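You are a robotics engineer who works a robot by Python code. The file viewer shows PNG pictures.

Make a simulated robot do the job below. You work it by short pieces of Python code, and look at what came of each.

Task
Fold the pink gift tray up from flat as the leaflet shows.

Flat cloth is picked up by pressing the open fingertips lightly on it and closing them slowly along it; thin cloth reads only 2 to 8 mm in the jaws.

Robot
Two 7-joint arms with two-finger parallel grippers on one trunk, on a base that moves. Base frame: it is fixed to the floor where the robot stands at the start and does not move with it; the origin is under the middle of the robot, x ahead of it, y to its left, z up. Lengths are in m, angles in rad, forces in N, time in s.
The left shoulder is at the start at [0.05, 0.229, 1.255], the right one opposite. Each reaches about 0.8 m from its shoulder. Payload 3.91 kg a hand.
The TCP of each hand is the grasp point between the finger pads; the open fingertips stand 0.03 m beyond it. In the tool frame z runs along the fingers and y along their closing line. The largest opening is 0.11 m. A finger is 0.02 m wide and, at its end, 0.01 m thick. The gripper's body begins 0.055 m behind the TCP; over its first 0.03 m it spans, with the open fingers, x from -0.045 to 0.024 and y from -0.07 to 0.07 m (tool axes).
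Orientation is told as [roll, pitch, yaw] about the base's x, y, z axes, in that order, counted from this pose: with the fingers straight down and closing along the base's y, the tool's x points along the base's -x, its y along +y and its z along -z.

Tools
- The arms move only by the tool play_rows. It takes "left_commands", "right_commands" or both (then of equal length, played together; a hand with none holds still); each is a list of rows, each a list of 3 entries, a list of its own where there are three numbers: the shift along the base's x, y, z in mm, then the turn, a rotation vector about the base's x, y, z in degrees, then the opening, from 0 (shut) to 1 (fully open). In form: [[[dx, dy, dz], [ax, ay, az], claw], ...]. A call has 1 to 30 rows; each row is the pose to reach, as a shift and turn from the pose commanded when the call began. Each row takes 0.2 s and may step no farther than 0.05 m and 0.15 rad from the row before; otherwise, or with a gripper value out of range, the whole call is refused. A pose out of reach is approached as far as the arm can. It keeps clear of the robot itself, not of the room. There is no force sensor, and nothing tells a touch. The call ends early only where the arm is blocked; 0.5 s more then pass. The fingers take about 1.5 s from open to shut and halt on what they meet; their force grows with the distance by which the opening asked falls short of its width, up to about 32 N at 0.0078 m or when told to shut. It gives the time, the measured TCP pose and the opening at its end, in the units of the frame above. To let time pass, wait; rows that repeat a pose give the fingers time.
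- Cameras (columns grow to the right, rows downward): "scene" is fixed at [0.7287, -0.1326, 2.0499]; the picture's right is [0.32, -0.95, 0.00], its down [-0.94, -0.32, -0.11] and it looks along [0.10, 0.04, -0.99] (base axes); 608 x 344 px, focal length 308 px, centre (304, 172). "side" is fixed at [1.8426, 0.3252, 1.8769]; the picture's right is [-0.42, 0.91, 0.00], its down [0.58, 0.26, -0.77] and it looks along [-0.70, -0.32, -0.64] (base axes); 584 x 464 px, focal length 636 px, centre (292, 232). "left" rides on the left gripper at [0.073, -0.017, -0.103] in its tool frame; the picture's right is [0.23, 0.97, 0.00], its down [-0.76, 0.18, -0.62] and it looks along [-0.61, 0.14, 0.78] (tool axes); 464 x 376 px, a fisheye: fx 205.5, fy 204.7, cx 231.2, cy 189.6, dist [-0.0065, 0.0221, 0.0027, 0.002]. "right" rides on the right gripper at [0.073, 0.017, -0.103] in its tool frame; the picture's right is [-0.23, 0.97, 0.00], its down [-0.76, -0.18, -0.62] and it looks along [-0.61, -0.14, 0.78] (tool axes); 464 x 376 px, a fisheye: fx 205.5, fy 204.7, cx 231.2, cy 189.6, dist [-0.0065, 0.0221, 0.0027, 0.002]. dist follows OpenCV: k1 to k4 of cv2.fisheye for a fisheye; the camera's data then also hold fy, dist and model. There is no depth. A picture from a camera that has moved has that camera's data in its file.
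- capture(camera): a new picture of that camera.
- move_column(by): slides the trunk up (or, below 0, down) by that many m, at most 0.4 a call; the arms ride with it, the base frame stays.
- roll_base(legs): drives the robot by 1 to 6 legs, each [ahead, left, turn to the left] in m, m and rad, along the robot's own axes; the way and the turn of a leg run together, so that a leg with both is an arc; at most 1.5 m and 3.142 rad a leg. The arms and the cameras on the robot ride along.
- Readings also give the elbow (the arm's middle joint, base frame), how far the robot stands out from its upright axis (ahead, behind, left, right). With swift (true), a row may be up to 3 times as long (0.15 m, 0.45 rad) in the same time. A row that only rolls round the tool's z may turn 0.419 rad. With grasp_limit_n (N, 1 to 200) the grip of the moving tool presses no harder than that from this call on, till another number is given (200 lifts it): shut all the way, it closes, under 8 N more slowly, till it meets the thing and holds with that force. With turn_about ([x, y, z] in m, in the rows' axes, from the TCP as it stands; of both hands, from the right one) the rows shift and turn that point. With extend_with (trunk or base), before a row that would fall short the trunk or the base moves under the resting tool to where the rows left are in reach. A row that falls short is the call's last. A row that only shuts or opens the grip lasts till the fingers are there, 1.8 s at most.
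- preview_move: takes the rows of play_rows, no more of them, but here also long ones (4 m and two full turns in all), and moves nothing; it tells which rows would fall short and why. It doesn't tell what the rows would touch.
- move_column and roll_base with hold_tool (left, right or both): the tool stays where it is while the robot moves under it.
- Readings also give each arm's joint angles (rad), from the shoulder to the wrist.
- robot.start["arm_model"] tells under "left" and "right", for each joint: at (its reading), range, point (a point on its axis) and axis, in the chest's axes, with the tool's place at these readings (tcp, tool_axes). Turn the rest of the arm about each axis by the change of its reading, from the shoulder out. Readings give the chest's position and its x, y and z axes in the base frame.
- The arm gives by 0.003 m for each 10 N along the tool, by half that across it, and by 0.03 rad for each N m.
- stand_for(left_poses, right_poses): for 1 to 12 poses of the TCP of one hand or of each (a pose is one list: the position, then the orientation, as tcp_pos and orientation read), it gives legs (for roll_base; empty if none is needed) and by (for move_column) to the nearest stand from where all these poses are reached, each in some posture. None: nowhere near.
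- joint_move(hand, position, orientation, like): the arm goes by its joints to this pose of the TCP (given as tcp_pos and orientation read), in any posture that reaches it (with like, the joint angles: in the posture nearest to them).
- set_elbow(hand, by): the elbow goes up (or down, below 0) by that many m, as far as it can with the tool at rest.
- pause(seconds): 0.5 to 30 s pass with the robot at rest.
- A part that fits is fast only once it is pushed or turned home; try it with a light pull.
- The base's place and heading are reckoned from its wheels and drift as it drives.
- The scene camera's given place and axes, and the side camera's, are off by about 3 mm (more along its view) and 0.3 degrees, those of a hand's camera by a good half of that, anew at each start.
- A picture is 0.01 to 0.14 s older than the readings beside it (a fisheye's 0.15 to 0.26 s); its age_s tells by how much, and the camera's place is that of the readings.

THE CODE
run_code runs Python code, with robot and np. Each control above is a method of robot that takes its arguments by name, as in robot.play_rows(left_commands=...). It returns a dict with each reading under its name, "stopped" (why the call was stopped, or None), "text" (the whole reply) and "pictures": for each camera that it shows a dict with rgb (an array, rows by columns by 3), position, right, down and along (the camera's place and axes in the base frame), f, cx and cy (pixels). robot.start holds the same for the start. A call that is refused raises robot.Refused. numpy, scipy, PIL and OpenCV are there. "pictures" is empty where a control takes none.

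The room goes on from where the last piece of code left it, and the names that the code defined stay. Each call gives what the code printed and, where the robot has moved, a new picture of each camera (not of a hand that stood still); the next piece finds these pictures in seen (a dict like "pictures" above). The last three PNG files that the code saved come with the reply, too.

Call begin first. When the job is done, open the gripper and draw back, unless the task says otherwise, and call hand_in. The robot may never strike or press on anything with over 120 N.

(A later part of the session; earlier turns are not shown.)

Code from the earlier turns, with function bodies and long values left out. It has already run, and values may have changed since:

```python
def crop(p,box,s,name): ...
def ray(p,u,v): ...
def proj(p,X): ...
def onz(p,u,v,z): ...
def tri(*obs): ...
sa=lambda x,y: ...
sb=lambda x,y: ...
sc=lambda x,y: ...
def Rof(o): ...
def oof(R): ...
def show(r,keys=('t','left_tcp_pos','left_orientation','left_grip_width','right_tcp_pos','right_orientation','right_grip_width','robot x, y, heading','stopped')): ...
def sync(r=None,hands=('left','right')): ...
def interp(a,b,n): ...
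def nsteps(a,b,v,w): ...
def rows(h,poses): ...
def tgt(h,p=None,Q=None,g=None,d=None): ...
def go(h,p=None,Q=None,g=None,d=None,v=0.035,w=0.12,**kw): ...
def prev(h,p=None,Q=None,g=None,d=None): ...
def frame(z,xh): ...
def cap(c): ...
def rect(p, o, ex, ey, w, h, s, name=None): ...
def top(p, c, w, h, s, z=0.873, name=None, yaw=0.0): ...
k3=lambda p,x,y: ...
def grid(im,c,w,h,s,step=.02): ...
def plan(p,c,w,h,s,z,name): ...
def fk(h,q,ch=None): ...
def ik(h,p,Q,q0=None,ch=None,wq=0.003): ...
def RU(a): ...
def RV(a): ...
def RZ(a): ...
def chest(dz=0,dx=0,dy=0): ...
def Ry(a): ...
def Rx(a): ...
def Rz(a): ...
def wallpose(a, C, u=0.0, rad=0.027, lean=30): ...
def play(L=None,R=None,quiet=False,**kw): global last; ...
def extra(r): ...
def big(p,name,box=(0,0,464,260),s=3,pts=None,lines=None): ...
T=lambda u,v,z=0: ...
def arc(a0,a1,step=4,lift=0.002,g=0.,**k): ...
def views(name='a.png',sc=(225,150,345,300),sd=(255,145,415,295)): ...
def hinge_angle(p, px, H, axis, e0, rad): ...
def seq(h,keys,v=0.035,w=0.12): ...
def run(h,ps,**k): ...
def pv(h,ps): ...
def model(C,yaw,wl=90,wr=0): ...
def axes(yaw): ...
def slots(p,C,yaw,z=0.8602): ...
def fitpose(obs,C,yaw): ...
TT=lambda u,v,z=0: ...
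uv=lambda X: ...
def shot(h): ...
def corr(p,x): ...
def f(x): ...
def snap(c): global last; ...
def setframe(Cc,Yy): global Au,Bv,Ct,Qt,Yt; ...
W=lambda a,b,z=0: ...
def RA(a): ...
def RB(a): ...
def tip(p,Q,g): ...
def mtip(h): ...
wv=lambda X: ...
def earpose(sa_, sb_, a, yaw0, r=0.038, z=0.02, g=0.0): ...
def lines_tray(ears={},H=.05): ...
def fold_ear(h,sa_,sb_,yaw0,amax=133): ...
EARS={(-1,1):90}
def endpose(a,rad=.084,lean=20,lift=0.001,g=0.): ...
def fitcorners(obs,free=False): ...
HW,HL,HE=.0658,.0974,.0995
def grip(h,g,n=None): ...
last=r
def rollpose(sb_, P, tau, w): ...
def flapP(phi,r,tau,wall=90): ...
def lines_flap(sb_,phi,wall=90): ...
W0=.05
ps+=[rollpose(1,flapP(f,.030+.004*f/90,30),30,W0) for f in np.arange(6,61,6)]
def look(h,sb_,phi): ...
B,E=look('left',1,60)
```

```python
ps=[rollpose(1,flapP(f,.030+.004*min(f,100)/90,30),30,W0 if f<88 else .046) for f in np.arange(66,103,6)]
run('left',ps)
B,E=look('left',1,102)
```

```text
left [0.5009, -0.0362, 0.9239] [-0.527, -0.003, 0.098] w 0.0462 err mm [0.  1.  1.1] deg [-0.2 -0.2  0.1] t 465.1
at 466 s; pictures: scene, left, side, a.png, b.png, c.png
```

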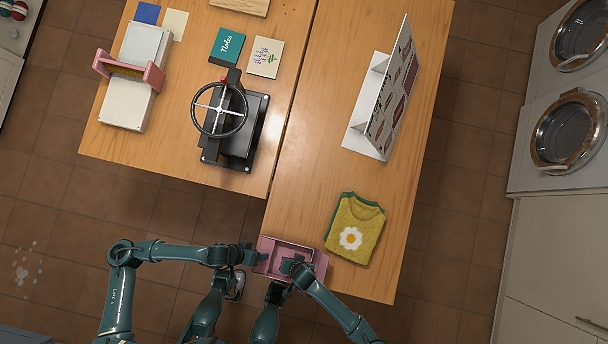

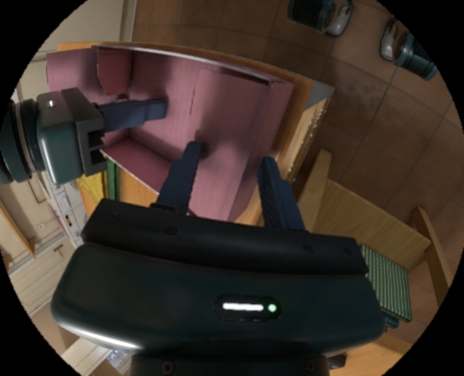

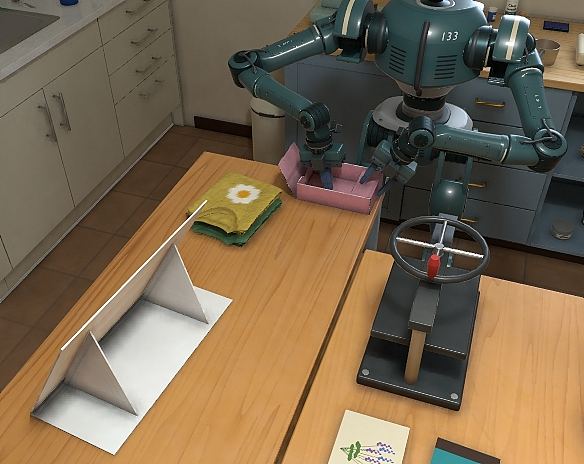

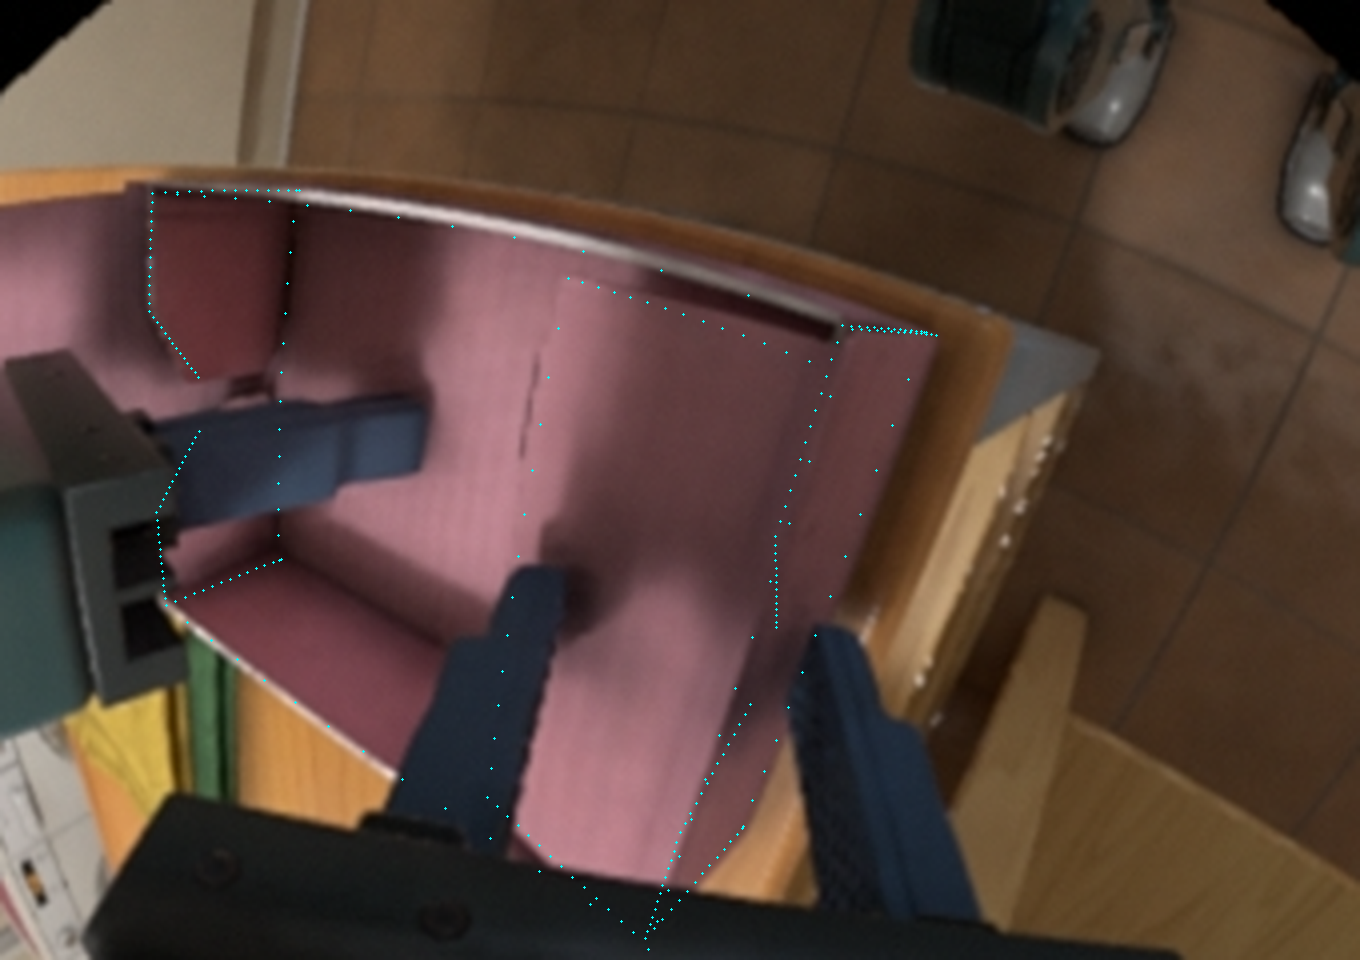

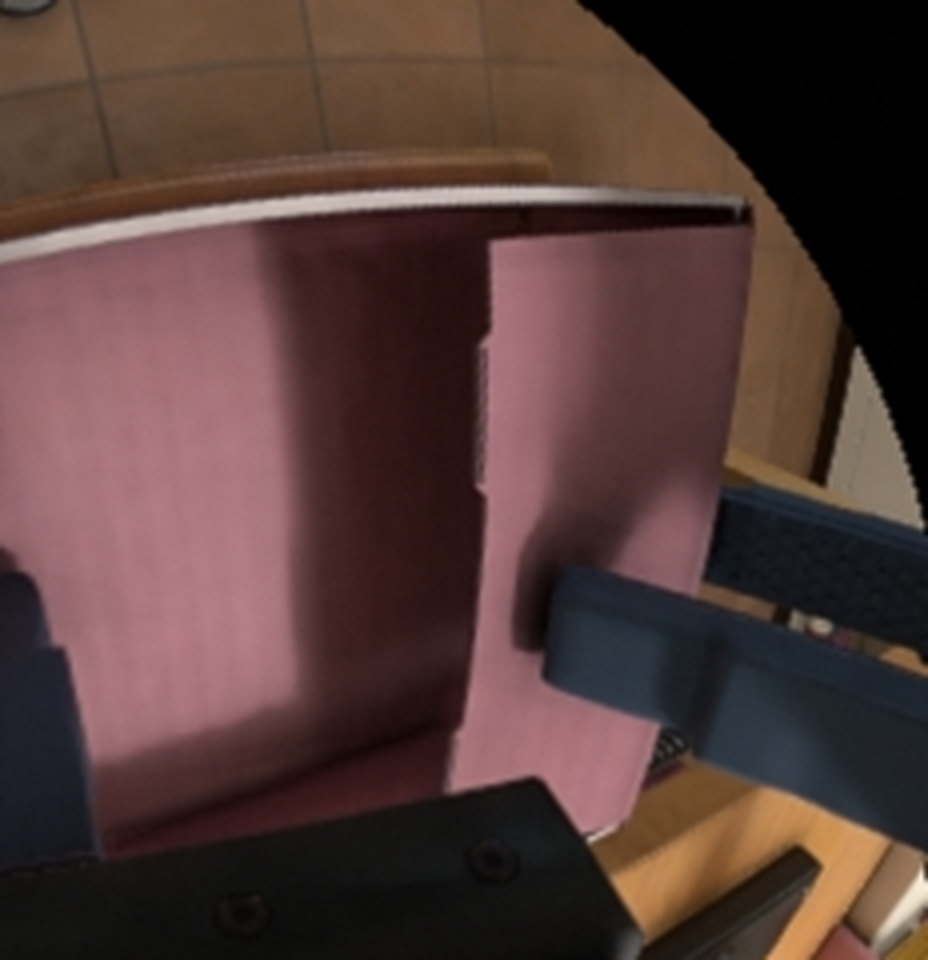

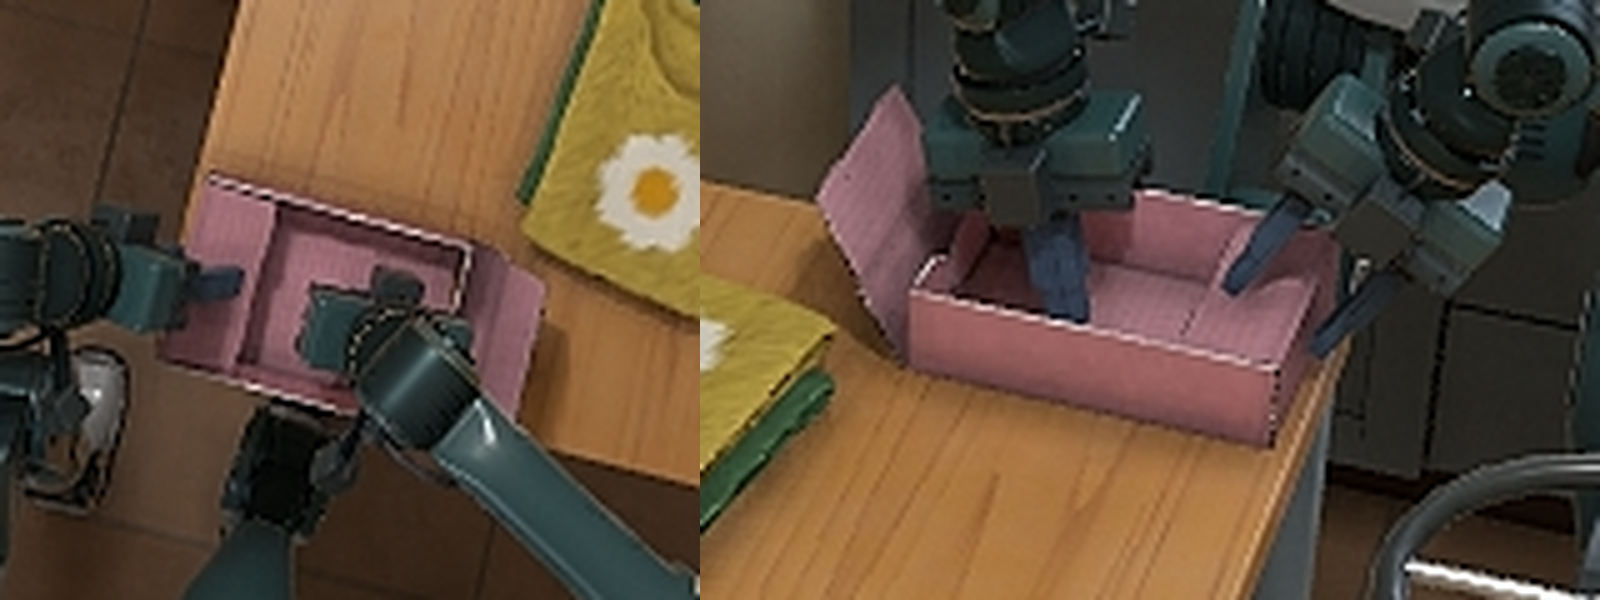

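```python
def closepose(sb_,phi,r=.0345,so=-.0018):
    P=flapP(phi,r,30); zo=np.interp(phi,[102,120,150,180],[.025,.022,.019,.0175])
    d=P-np.array([so,zo]); return rollpose(sb_,P,np.degrees(np.arctan2(d[1],d[0])),np.linalg.norm(d))
PH=(114,124,133,141,148,155)
for f_ in PH+(162,169,176,180):
    p,Q,g=closepose(1,f_); print(f_,wv(p+Q[:,2]*.03),np.round(np.degrees(oof(Q)),1),round(g*110,1))
ps=[]
for f_ in PH: ps+=[closepose(1,f_)]*3
run('left',ps,grasp_limit_n=20)
B,E=look('left',1,155)
```

```text
114 [-0.  82.6 32.2] [-26.1   0.    5.5] 41.7
124 [ 0.  83.8 28.6] [-21.9   0.    5.5] 37.7
133 [ 0.  85.4 25.8] [-17.9   0.    5.5] 33.5
141 [-0.  87.  23.6] [-14.6   0.    5.5] 29.5
148 [-0.  88.7 21.9] [-11.9   0.    5.5] 25.8
155 [ 0.  90.5 20.4] [-8.9  0.   5.5] 21.9
162 [ 0.  92.4 19.3] [-5.8  0.   5.5] 17.9
169 [-0.  94.4 18.4] [-2.9  0.   5.5] 13.9
176 [ 0.  96.4 17.8] [-0.7  0.   5.5] 9.7
180 [ 0.  97.7 17.5] [0.  0.  5.5] 7.3
left [0.4992, -0.0395, 0.9113] [-0.152, -0.005, 0.092] w 0.0222 err mm [-1.9 -0.4  1.5] deg [ 0.2 -0.3 -0.3] t 470.2
at 471 s; pictures: scene, left, side, a.png, b.png, c.png
```

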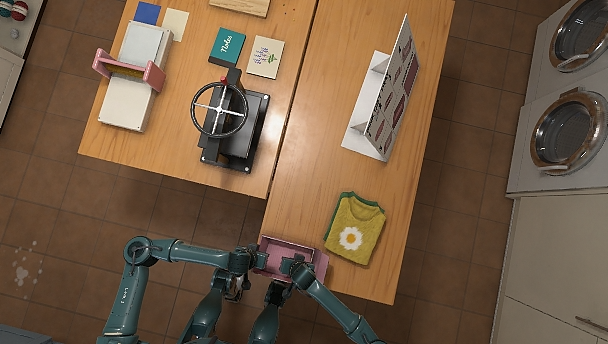

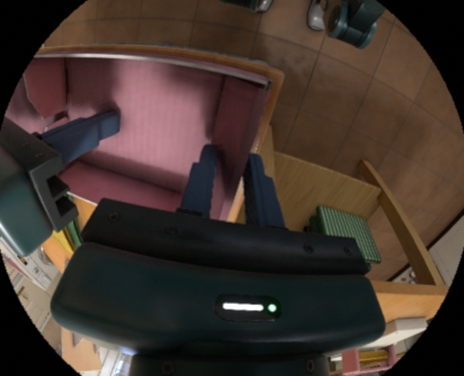

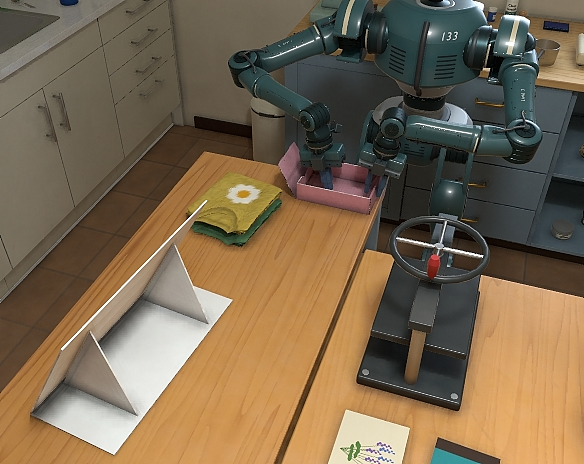

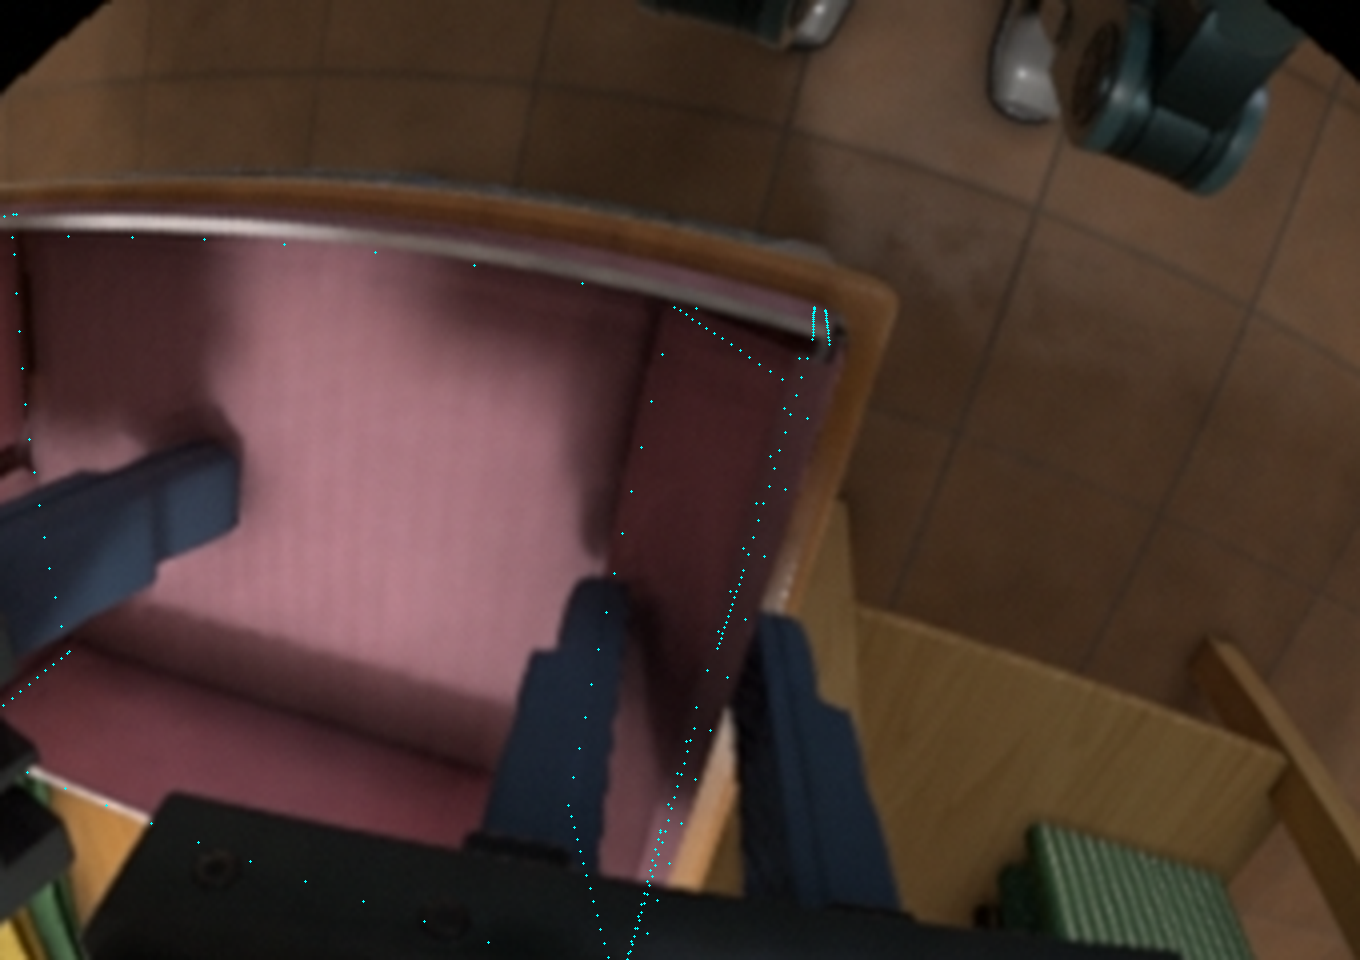

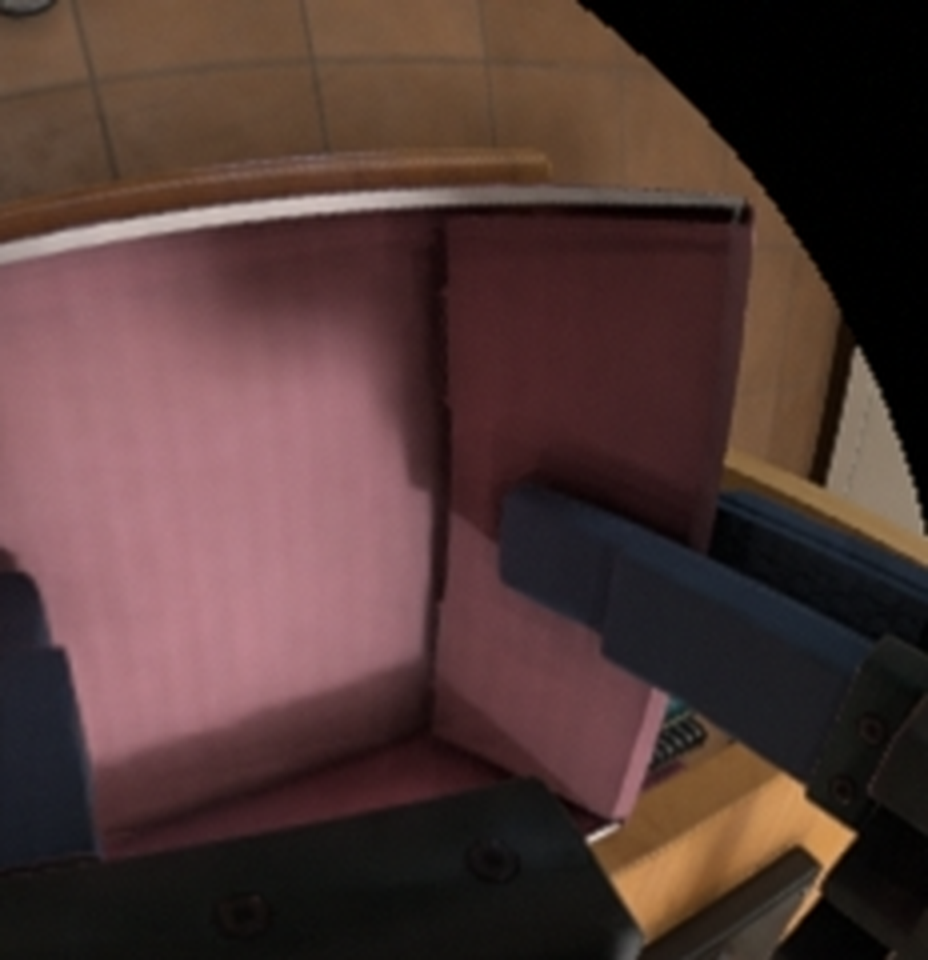

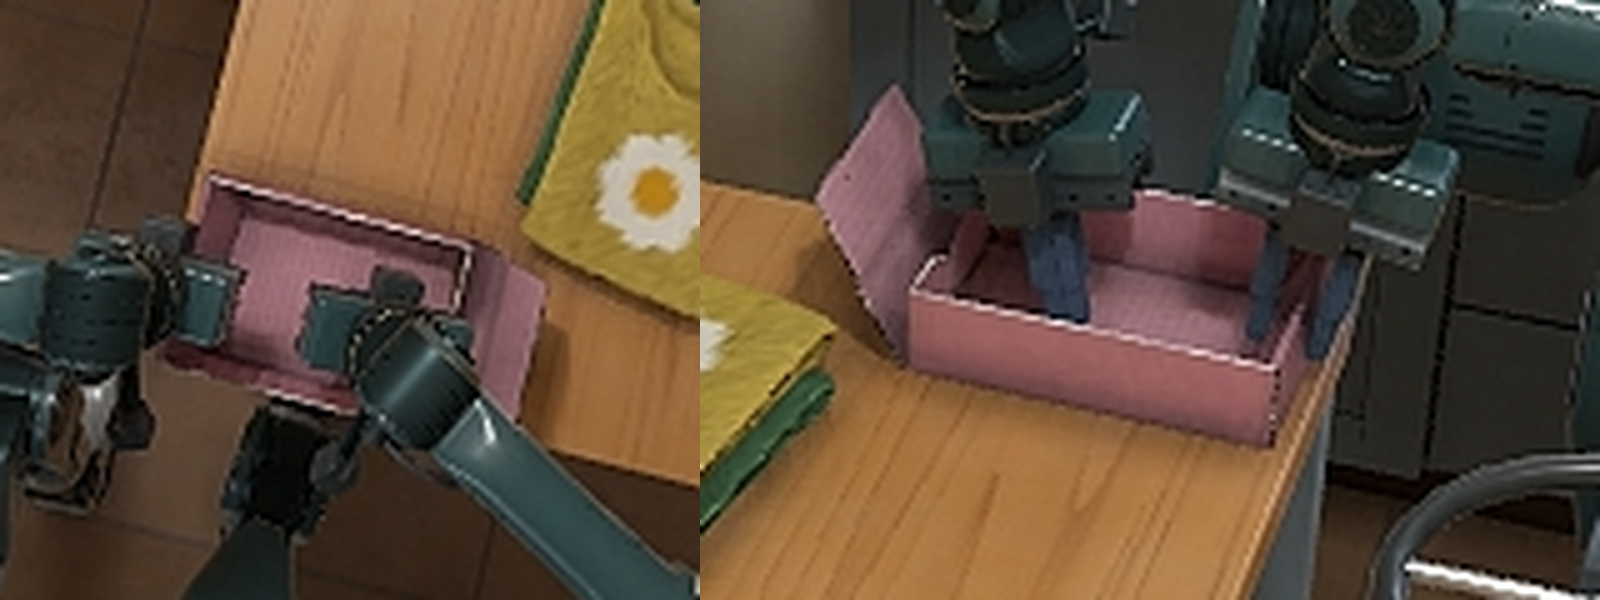

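```python
for f_ in (162,169,176):
    run('left',[closepose(1,f_)]*3,quiet=True); print(f_,last['left_grip_width'],round(closepose(1,f_)[2]*.11,4),wv(mtip('left')))
p,Q,g=closepose(1,180)
run('left',[[p,Q,0.]]*4); grip('left',0.)
B,E=look('left',1,180)
```

```text
162 0.0179 0.0179 [-1.6 93.  21. ]
169 0.0168 0.0139 [-0.6 91.5 22.3]
176 0.015 0.0097 [-0.9 92.8 22.6]
left [0.5003, -0.0405, 0.9124] [-0.021, -0.004, 0.09] w 0.015 err mm [-0.5 -3.9  5.2] deg [-1.2 -0.3 -0.4] t 474.4
left grip 0.0149
at 476 s; pictures: scene, left, side, a.png, b.png, c.png
```

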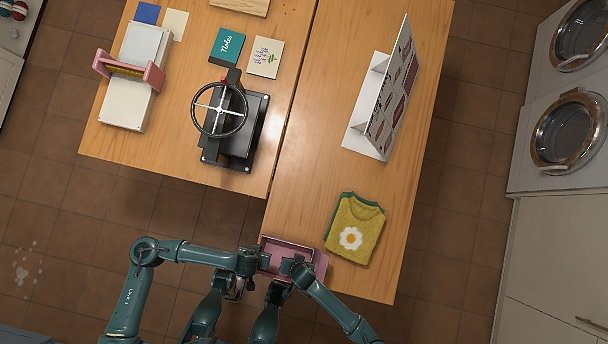

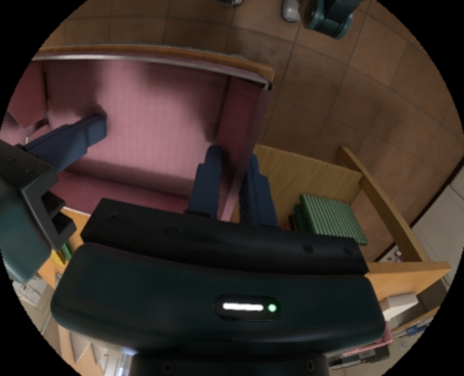

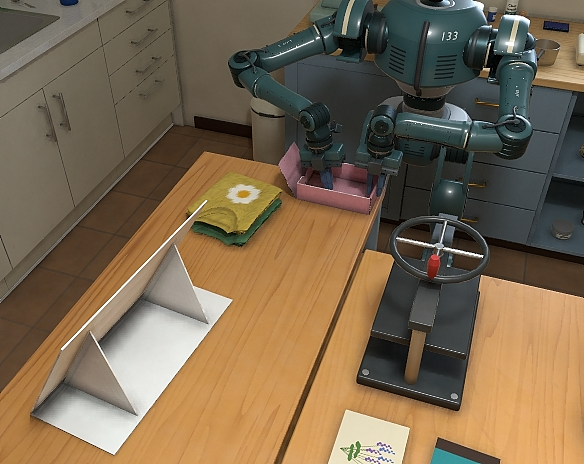

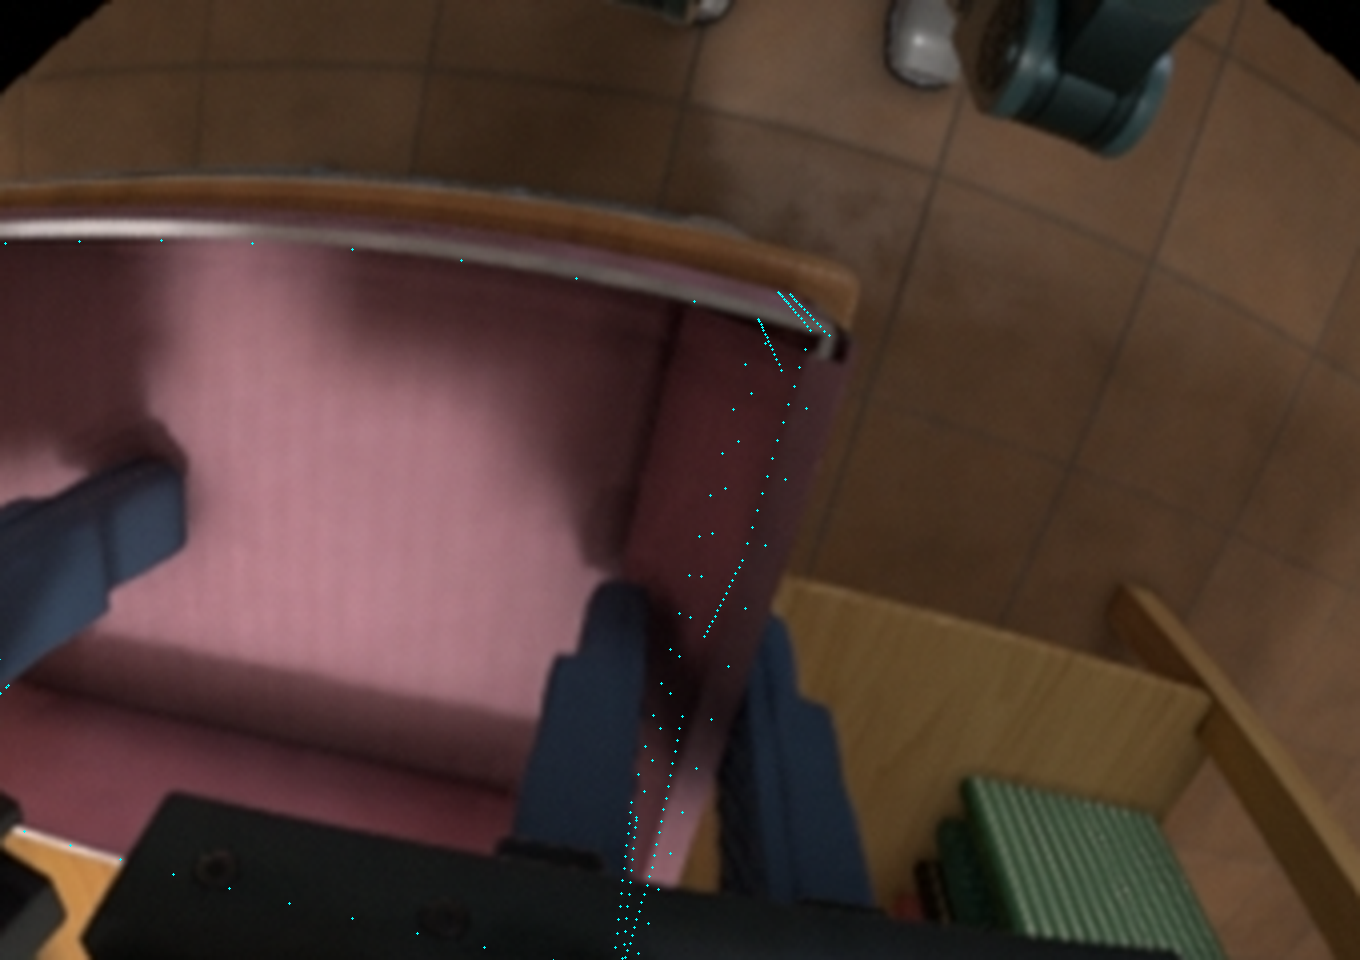

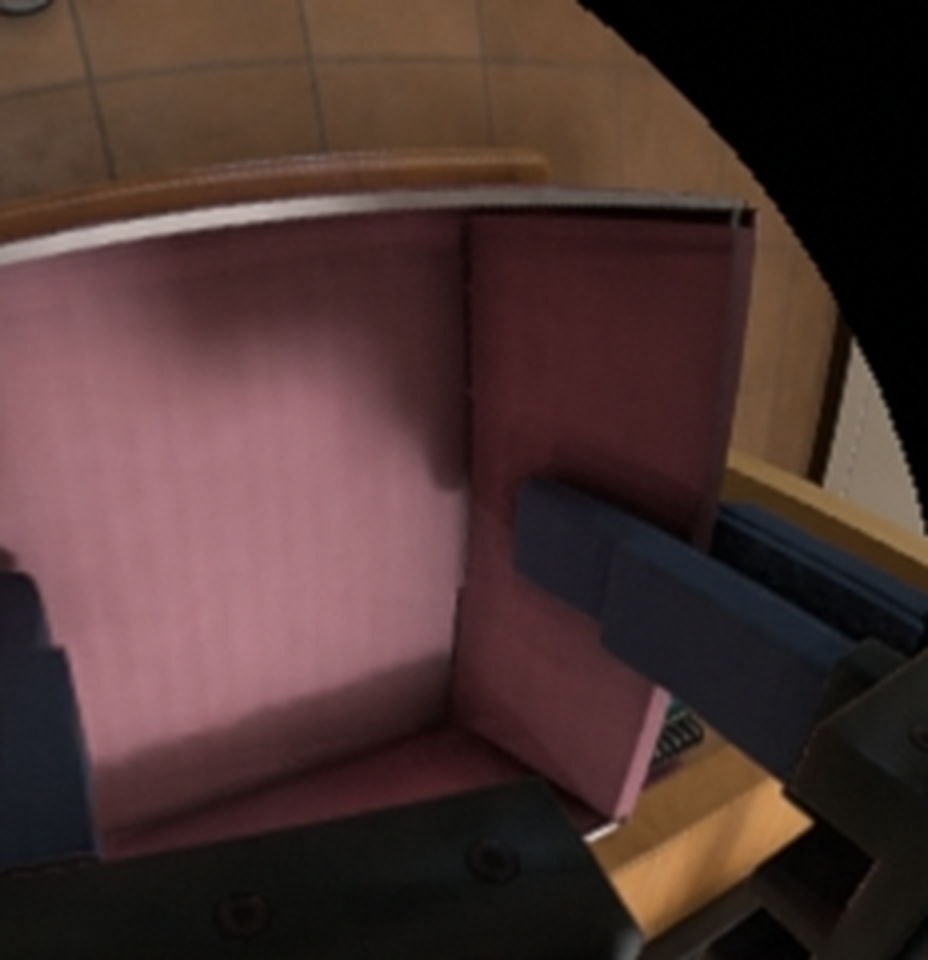

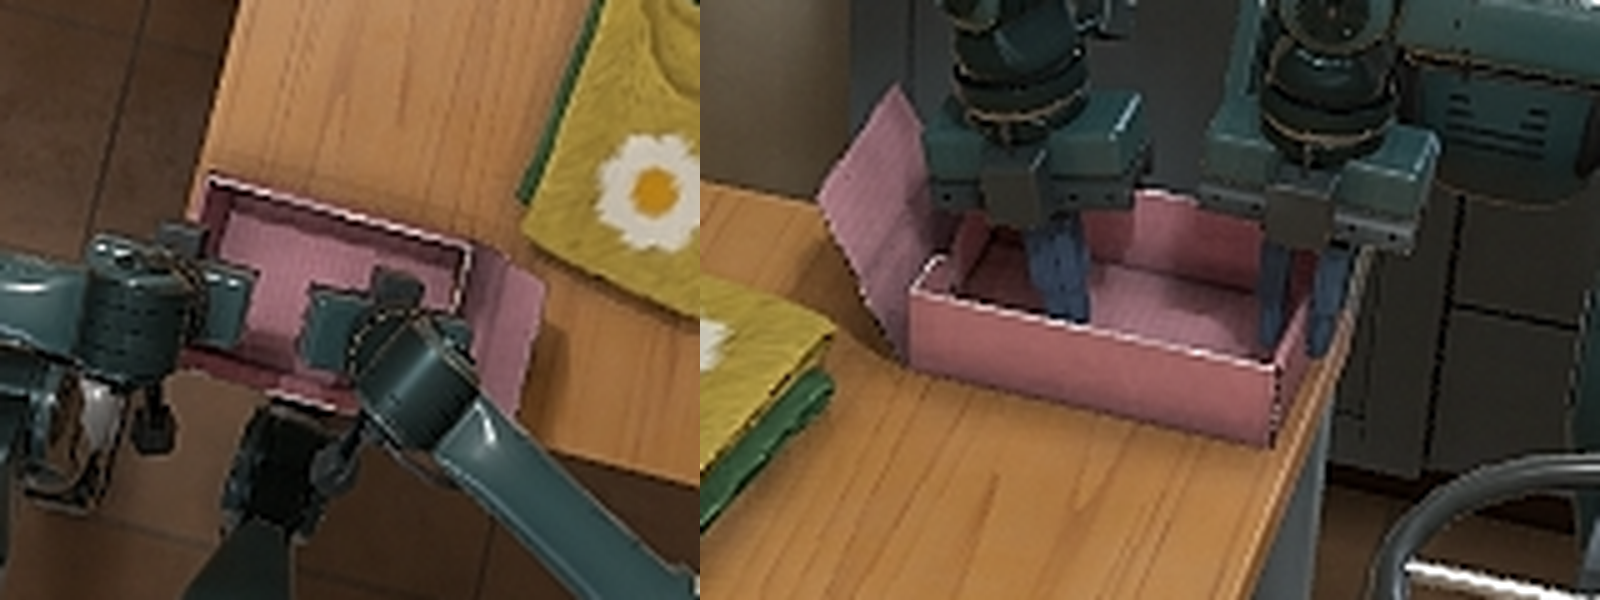

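```python
def pinchpose(sb_,w,z,tau,g=0.,so=-.0012,a=0.): return tip(W(a,sb_*(HE-so-w/2),z),RA(-sb_*tau)@Qt,g)
for tau in (1,3,5,7):
    w=last['left_grip_width']
    run('left',[pinchpose(1,w,.0225,tau)]*3,quiet=True); print(tau,last['left_grip_width'],wv(mtip('left')),np.round(np.degrees(last['left_orientation']),1))
    if last['left_grip_width']<.009: break
B,E=look('left',1,180)
```

```text
1 0.0139 [-1.7 93.9 23.9] [-1.3 -0.2  5.3]
3 0.0112 [-0.2 96.  22.8] [-3.2 -0.2  5.3]
5 0.0088 [ 1.8 96.9 23.6] [-5.3 -0.3  5.3]
at 481 s; pictures: scene, left, side, a.png, b.png, c.png
```

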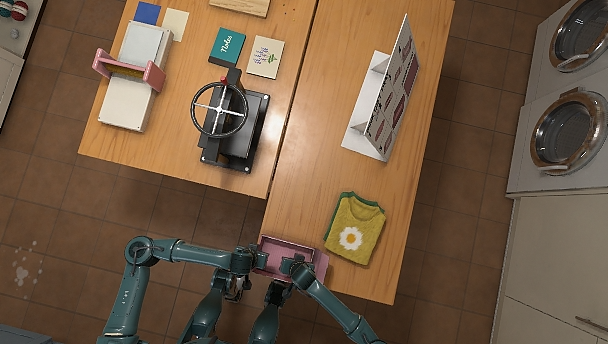

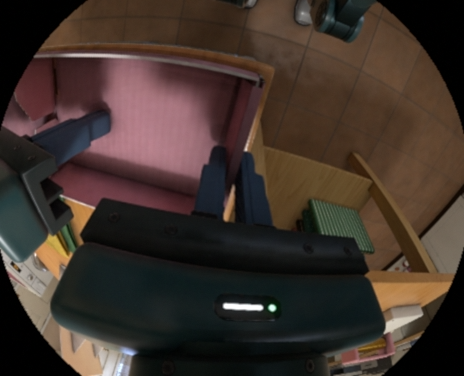

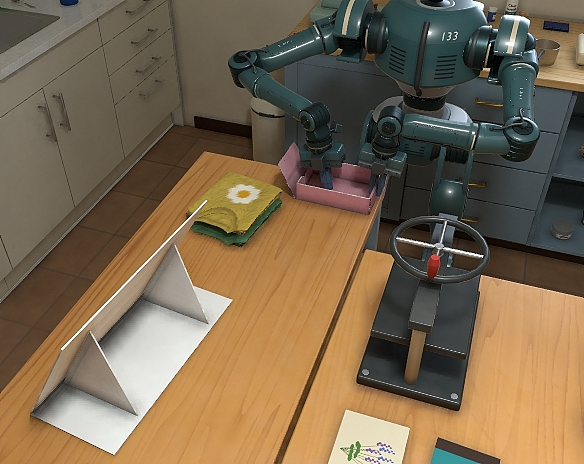

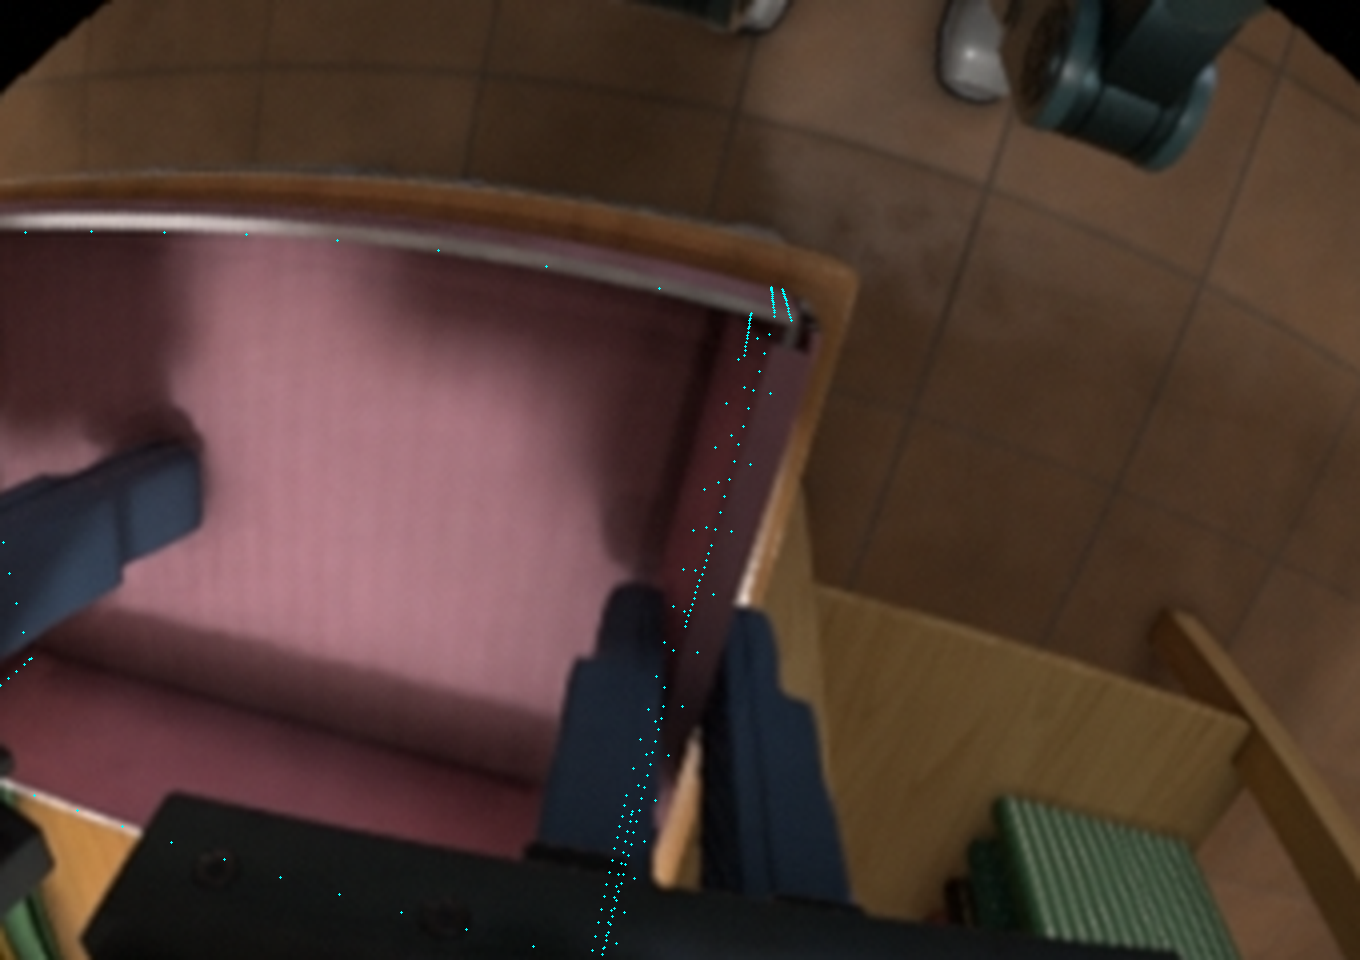

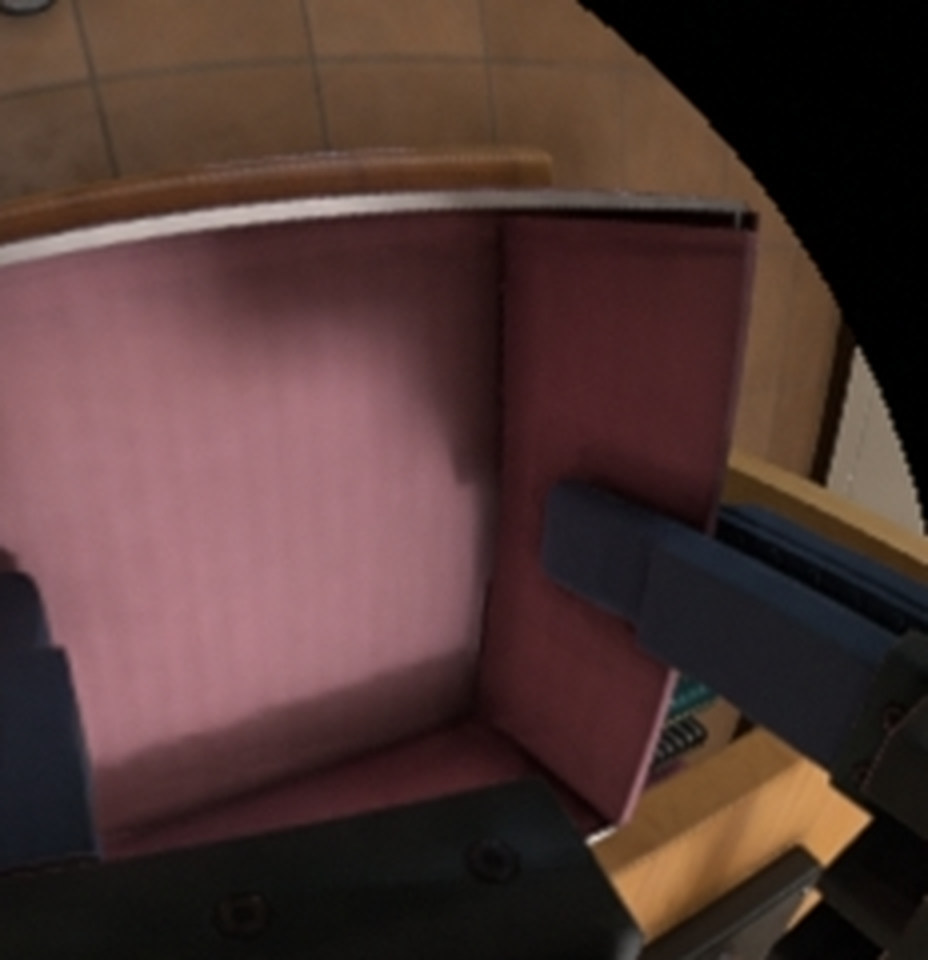

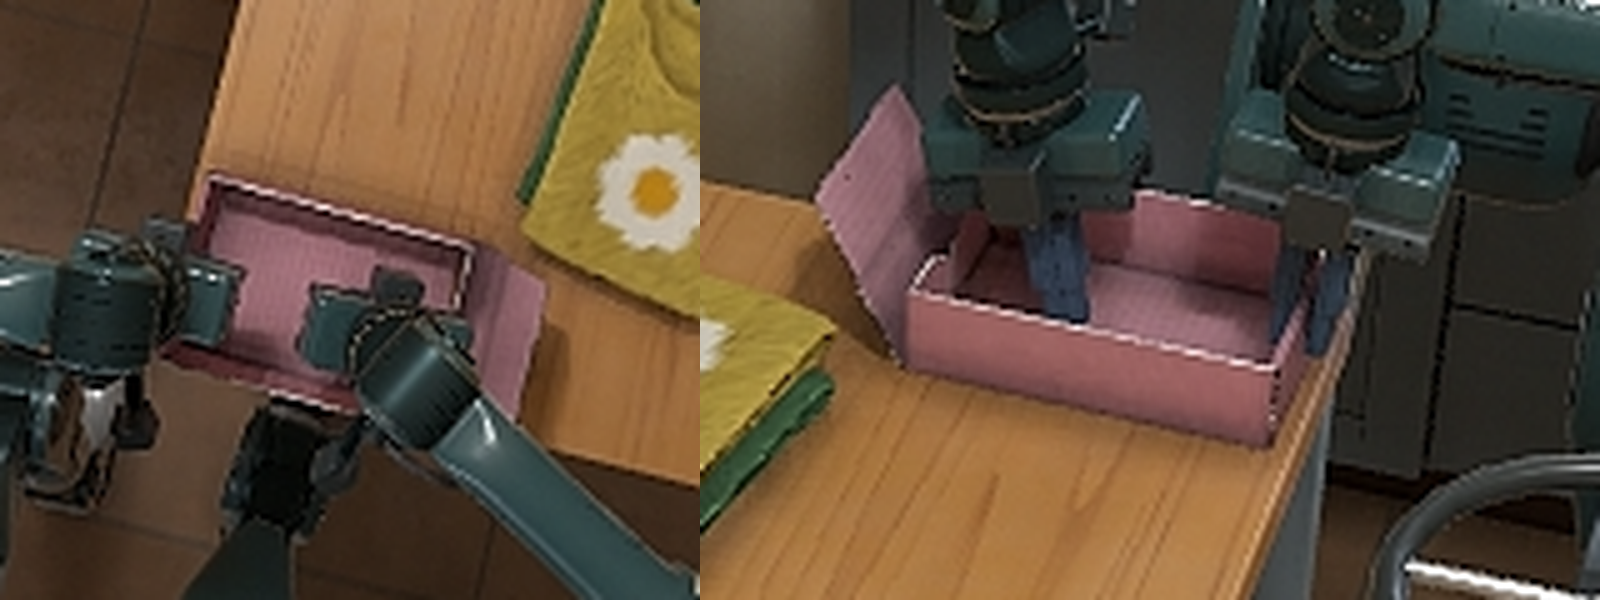

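```python
run('left',[pinchpose(1,.017,.0225,2,g=.017/.11,so=-.0025)]*3)
E=snap('right'); big(E,'d.png',box=(232,0,464,240),s=4)
run('left',[pinchpose(1,.017,z,-1,g=.017/.11,so=-.0025) for z in (.018,.013,.008,.007,.007)])
run('left',[pinchpose(1,.011,.007,-1,so=-.0015)]*4); print(wv(mtip('left')))
for tau in (0,1.5):
    w=last['left_grip_width']
    run('left',[pinchpose(1,w,.0075,tau)]*3,quiet=True); print(tau,last['left_grip_width'],wv(mtip('left')),np.round(np.degrees(last['left_orientation']),1))
B,E=look('left',1,180)
```

```text
left [0.5001, -0.0379, 0.9115] [-0.036, -0.002, 0.093] w 0.0167 err mm [-1.   1.7 -0.7] deg [-0.1 -0.1 -0.2] t 481.5
left [0.5021, -0.0396, 0.8972] [0.018, -0.003, 0.096] w 0.0167 err mm [0.8 1.6 0.5] deg [ 0.  -0.2 -0. ] t 483.3
left [0.5018, -0.0361, 0.898] [0.015, -0.002, 0.092] w 0.0061 err mm [0.7 3.1 1.3] deg [-0.1 -0.1 -0.3] t 484.3
[ 1.1 98.5  8.3]
0 0.006 [ 0.9 98.4  8.5] [ 0.1 -0.2  5.3]
1.5 0.0061 [ 0.5 97.8  6.8] [-0.7 -0.3  5.2]
at 487 s; pictures: scene, left, side, a.png, b.png, c.png
```

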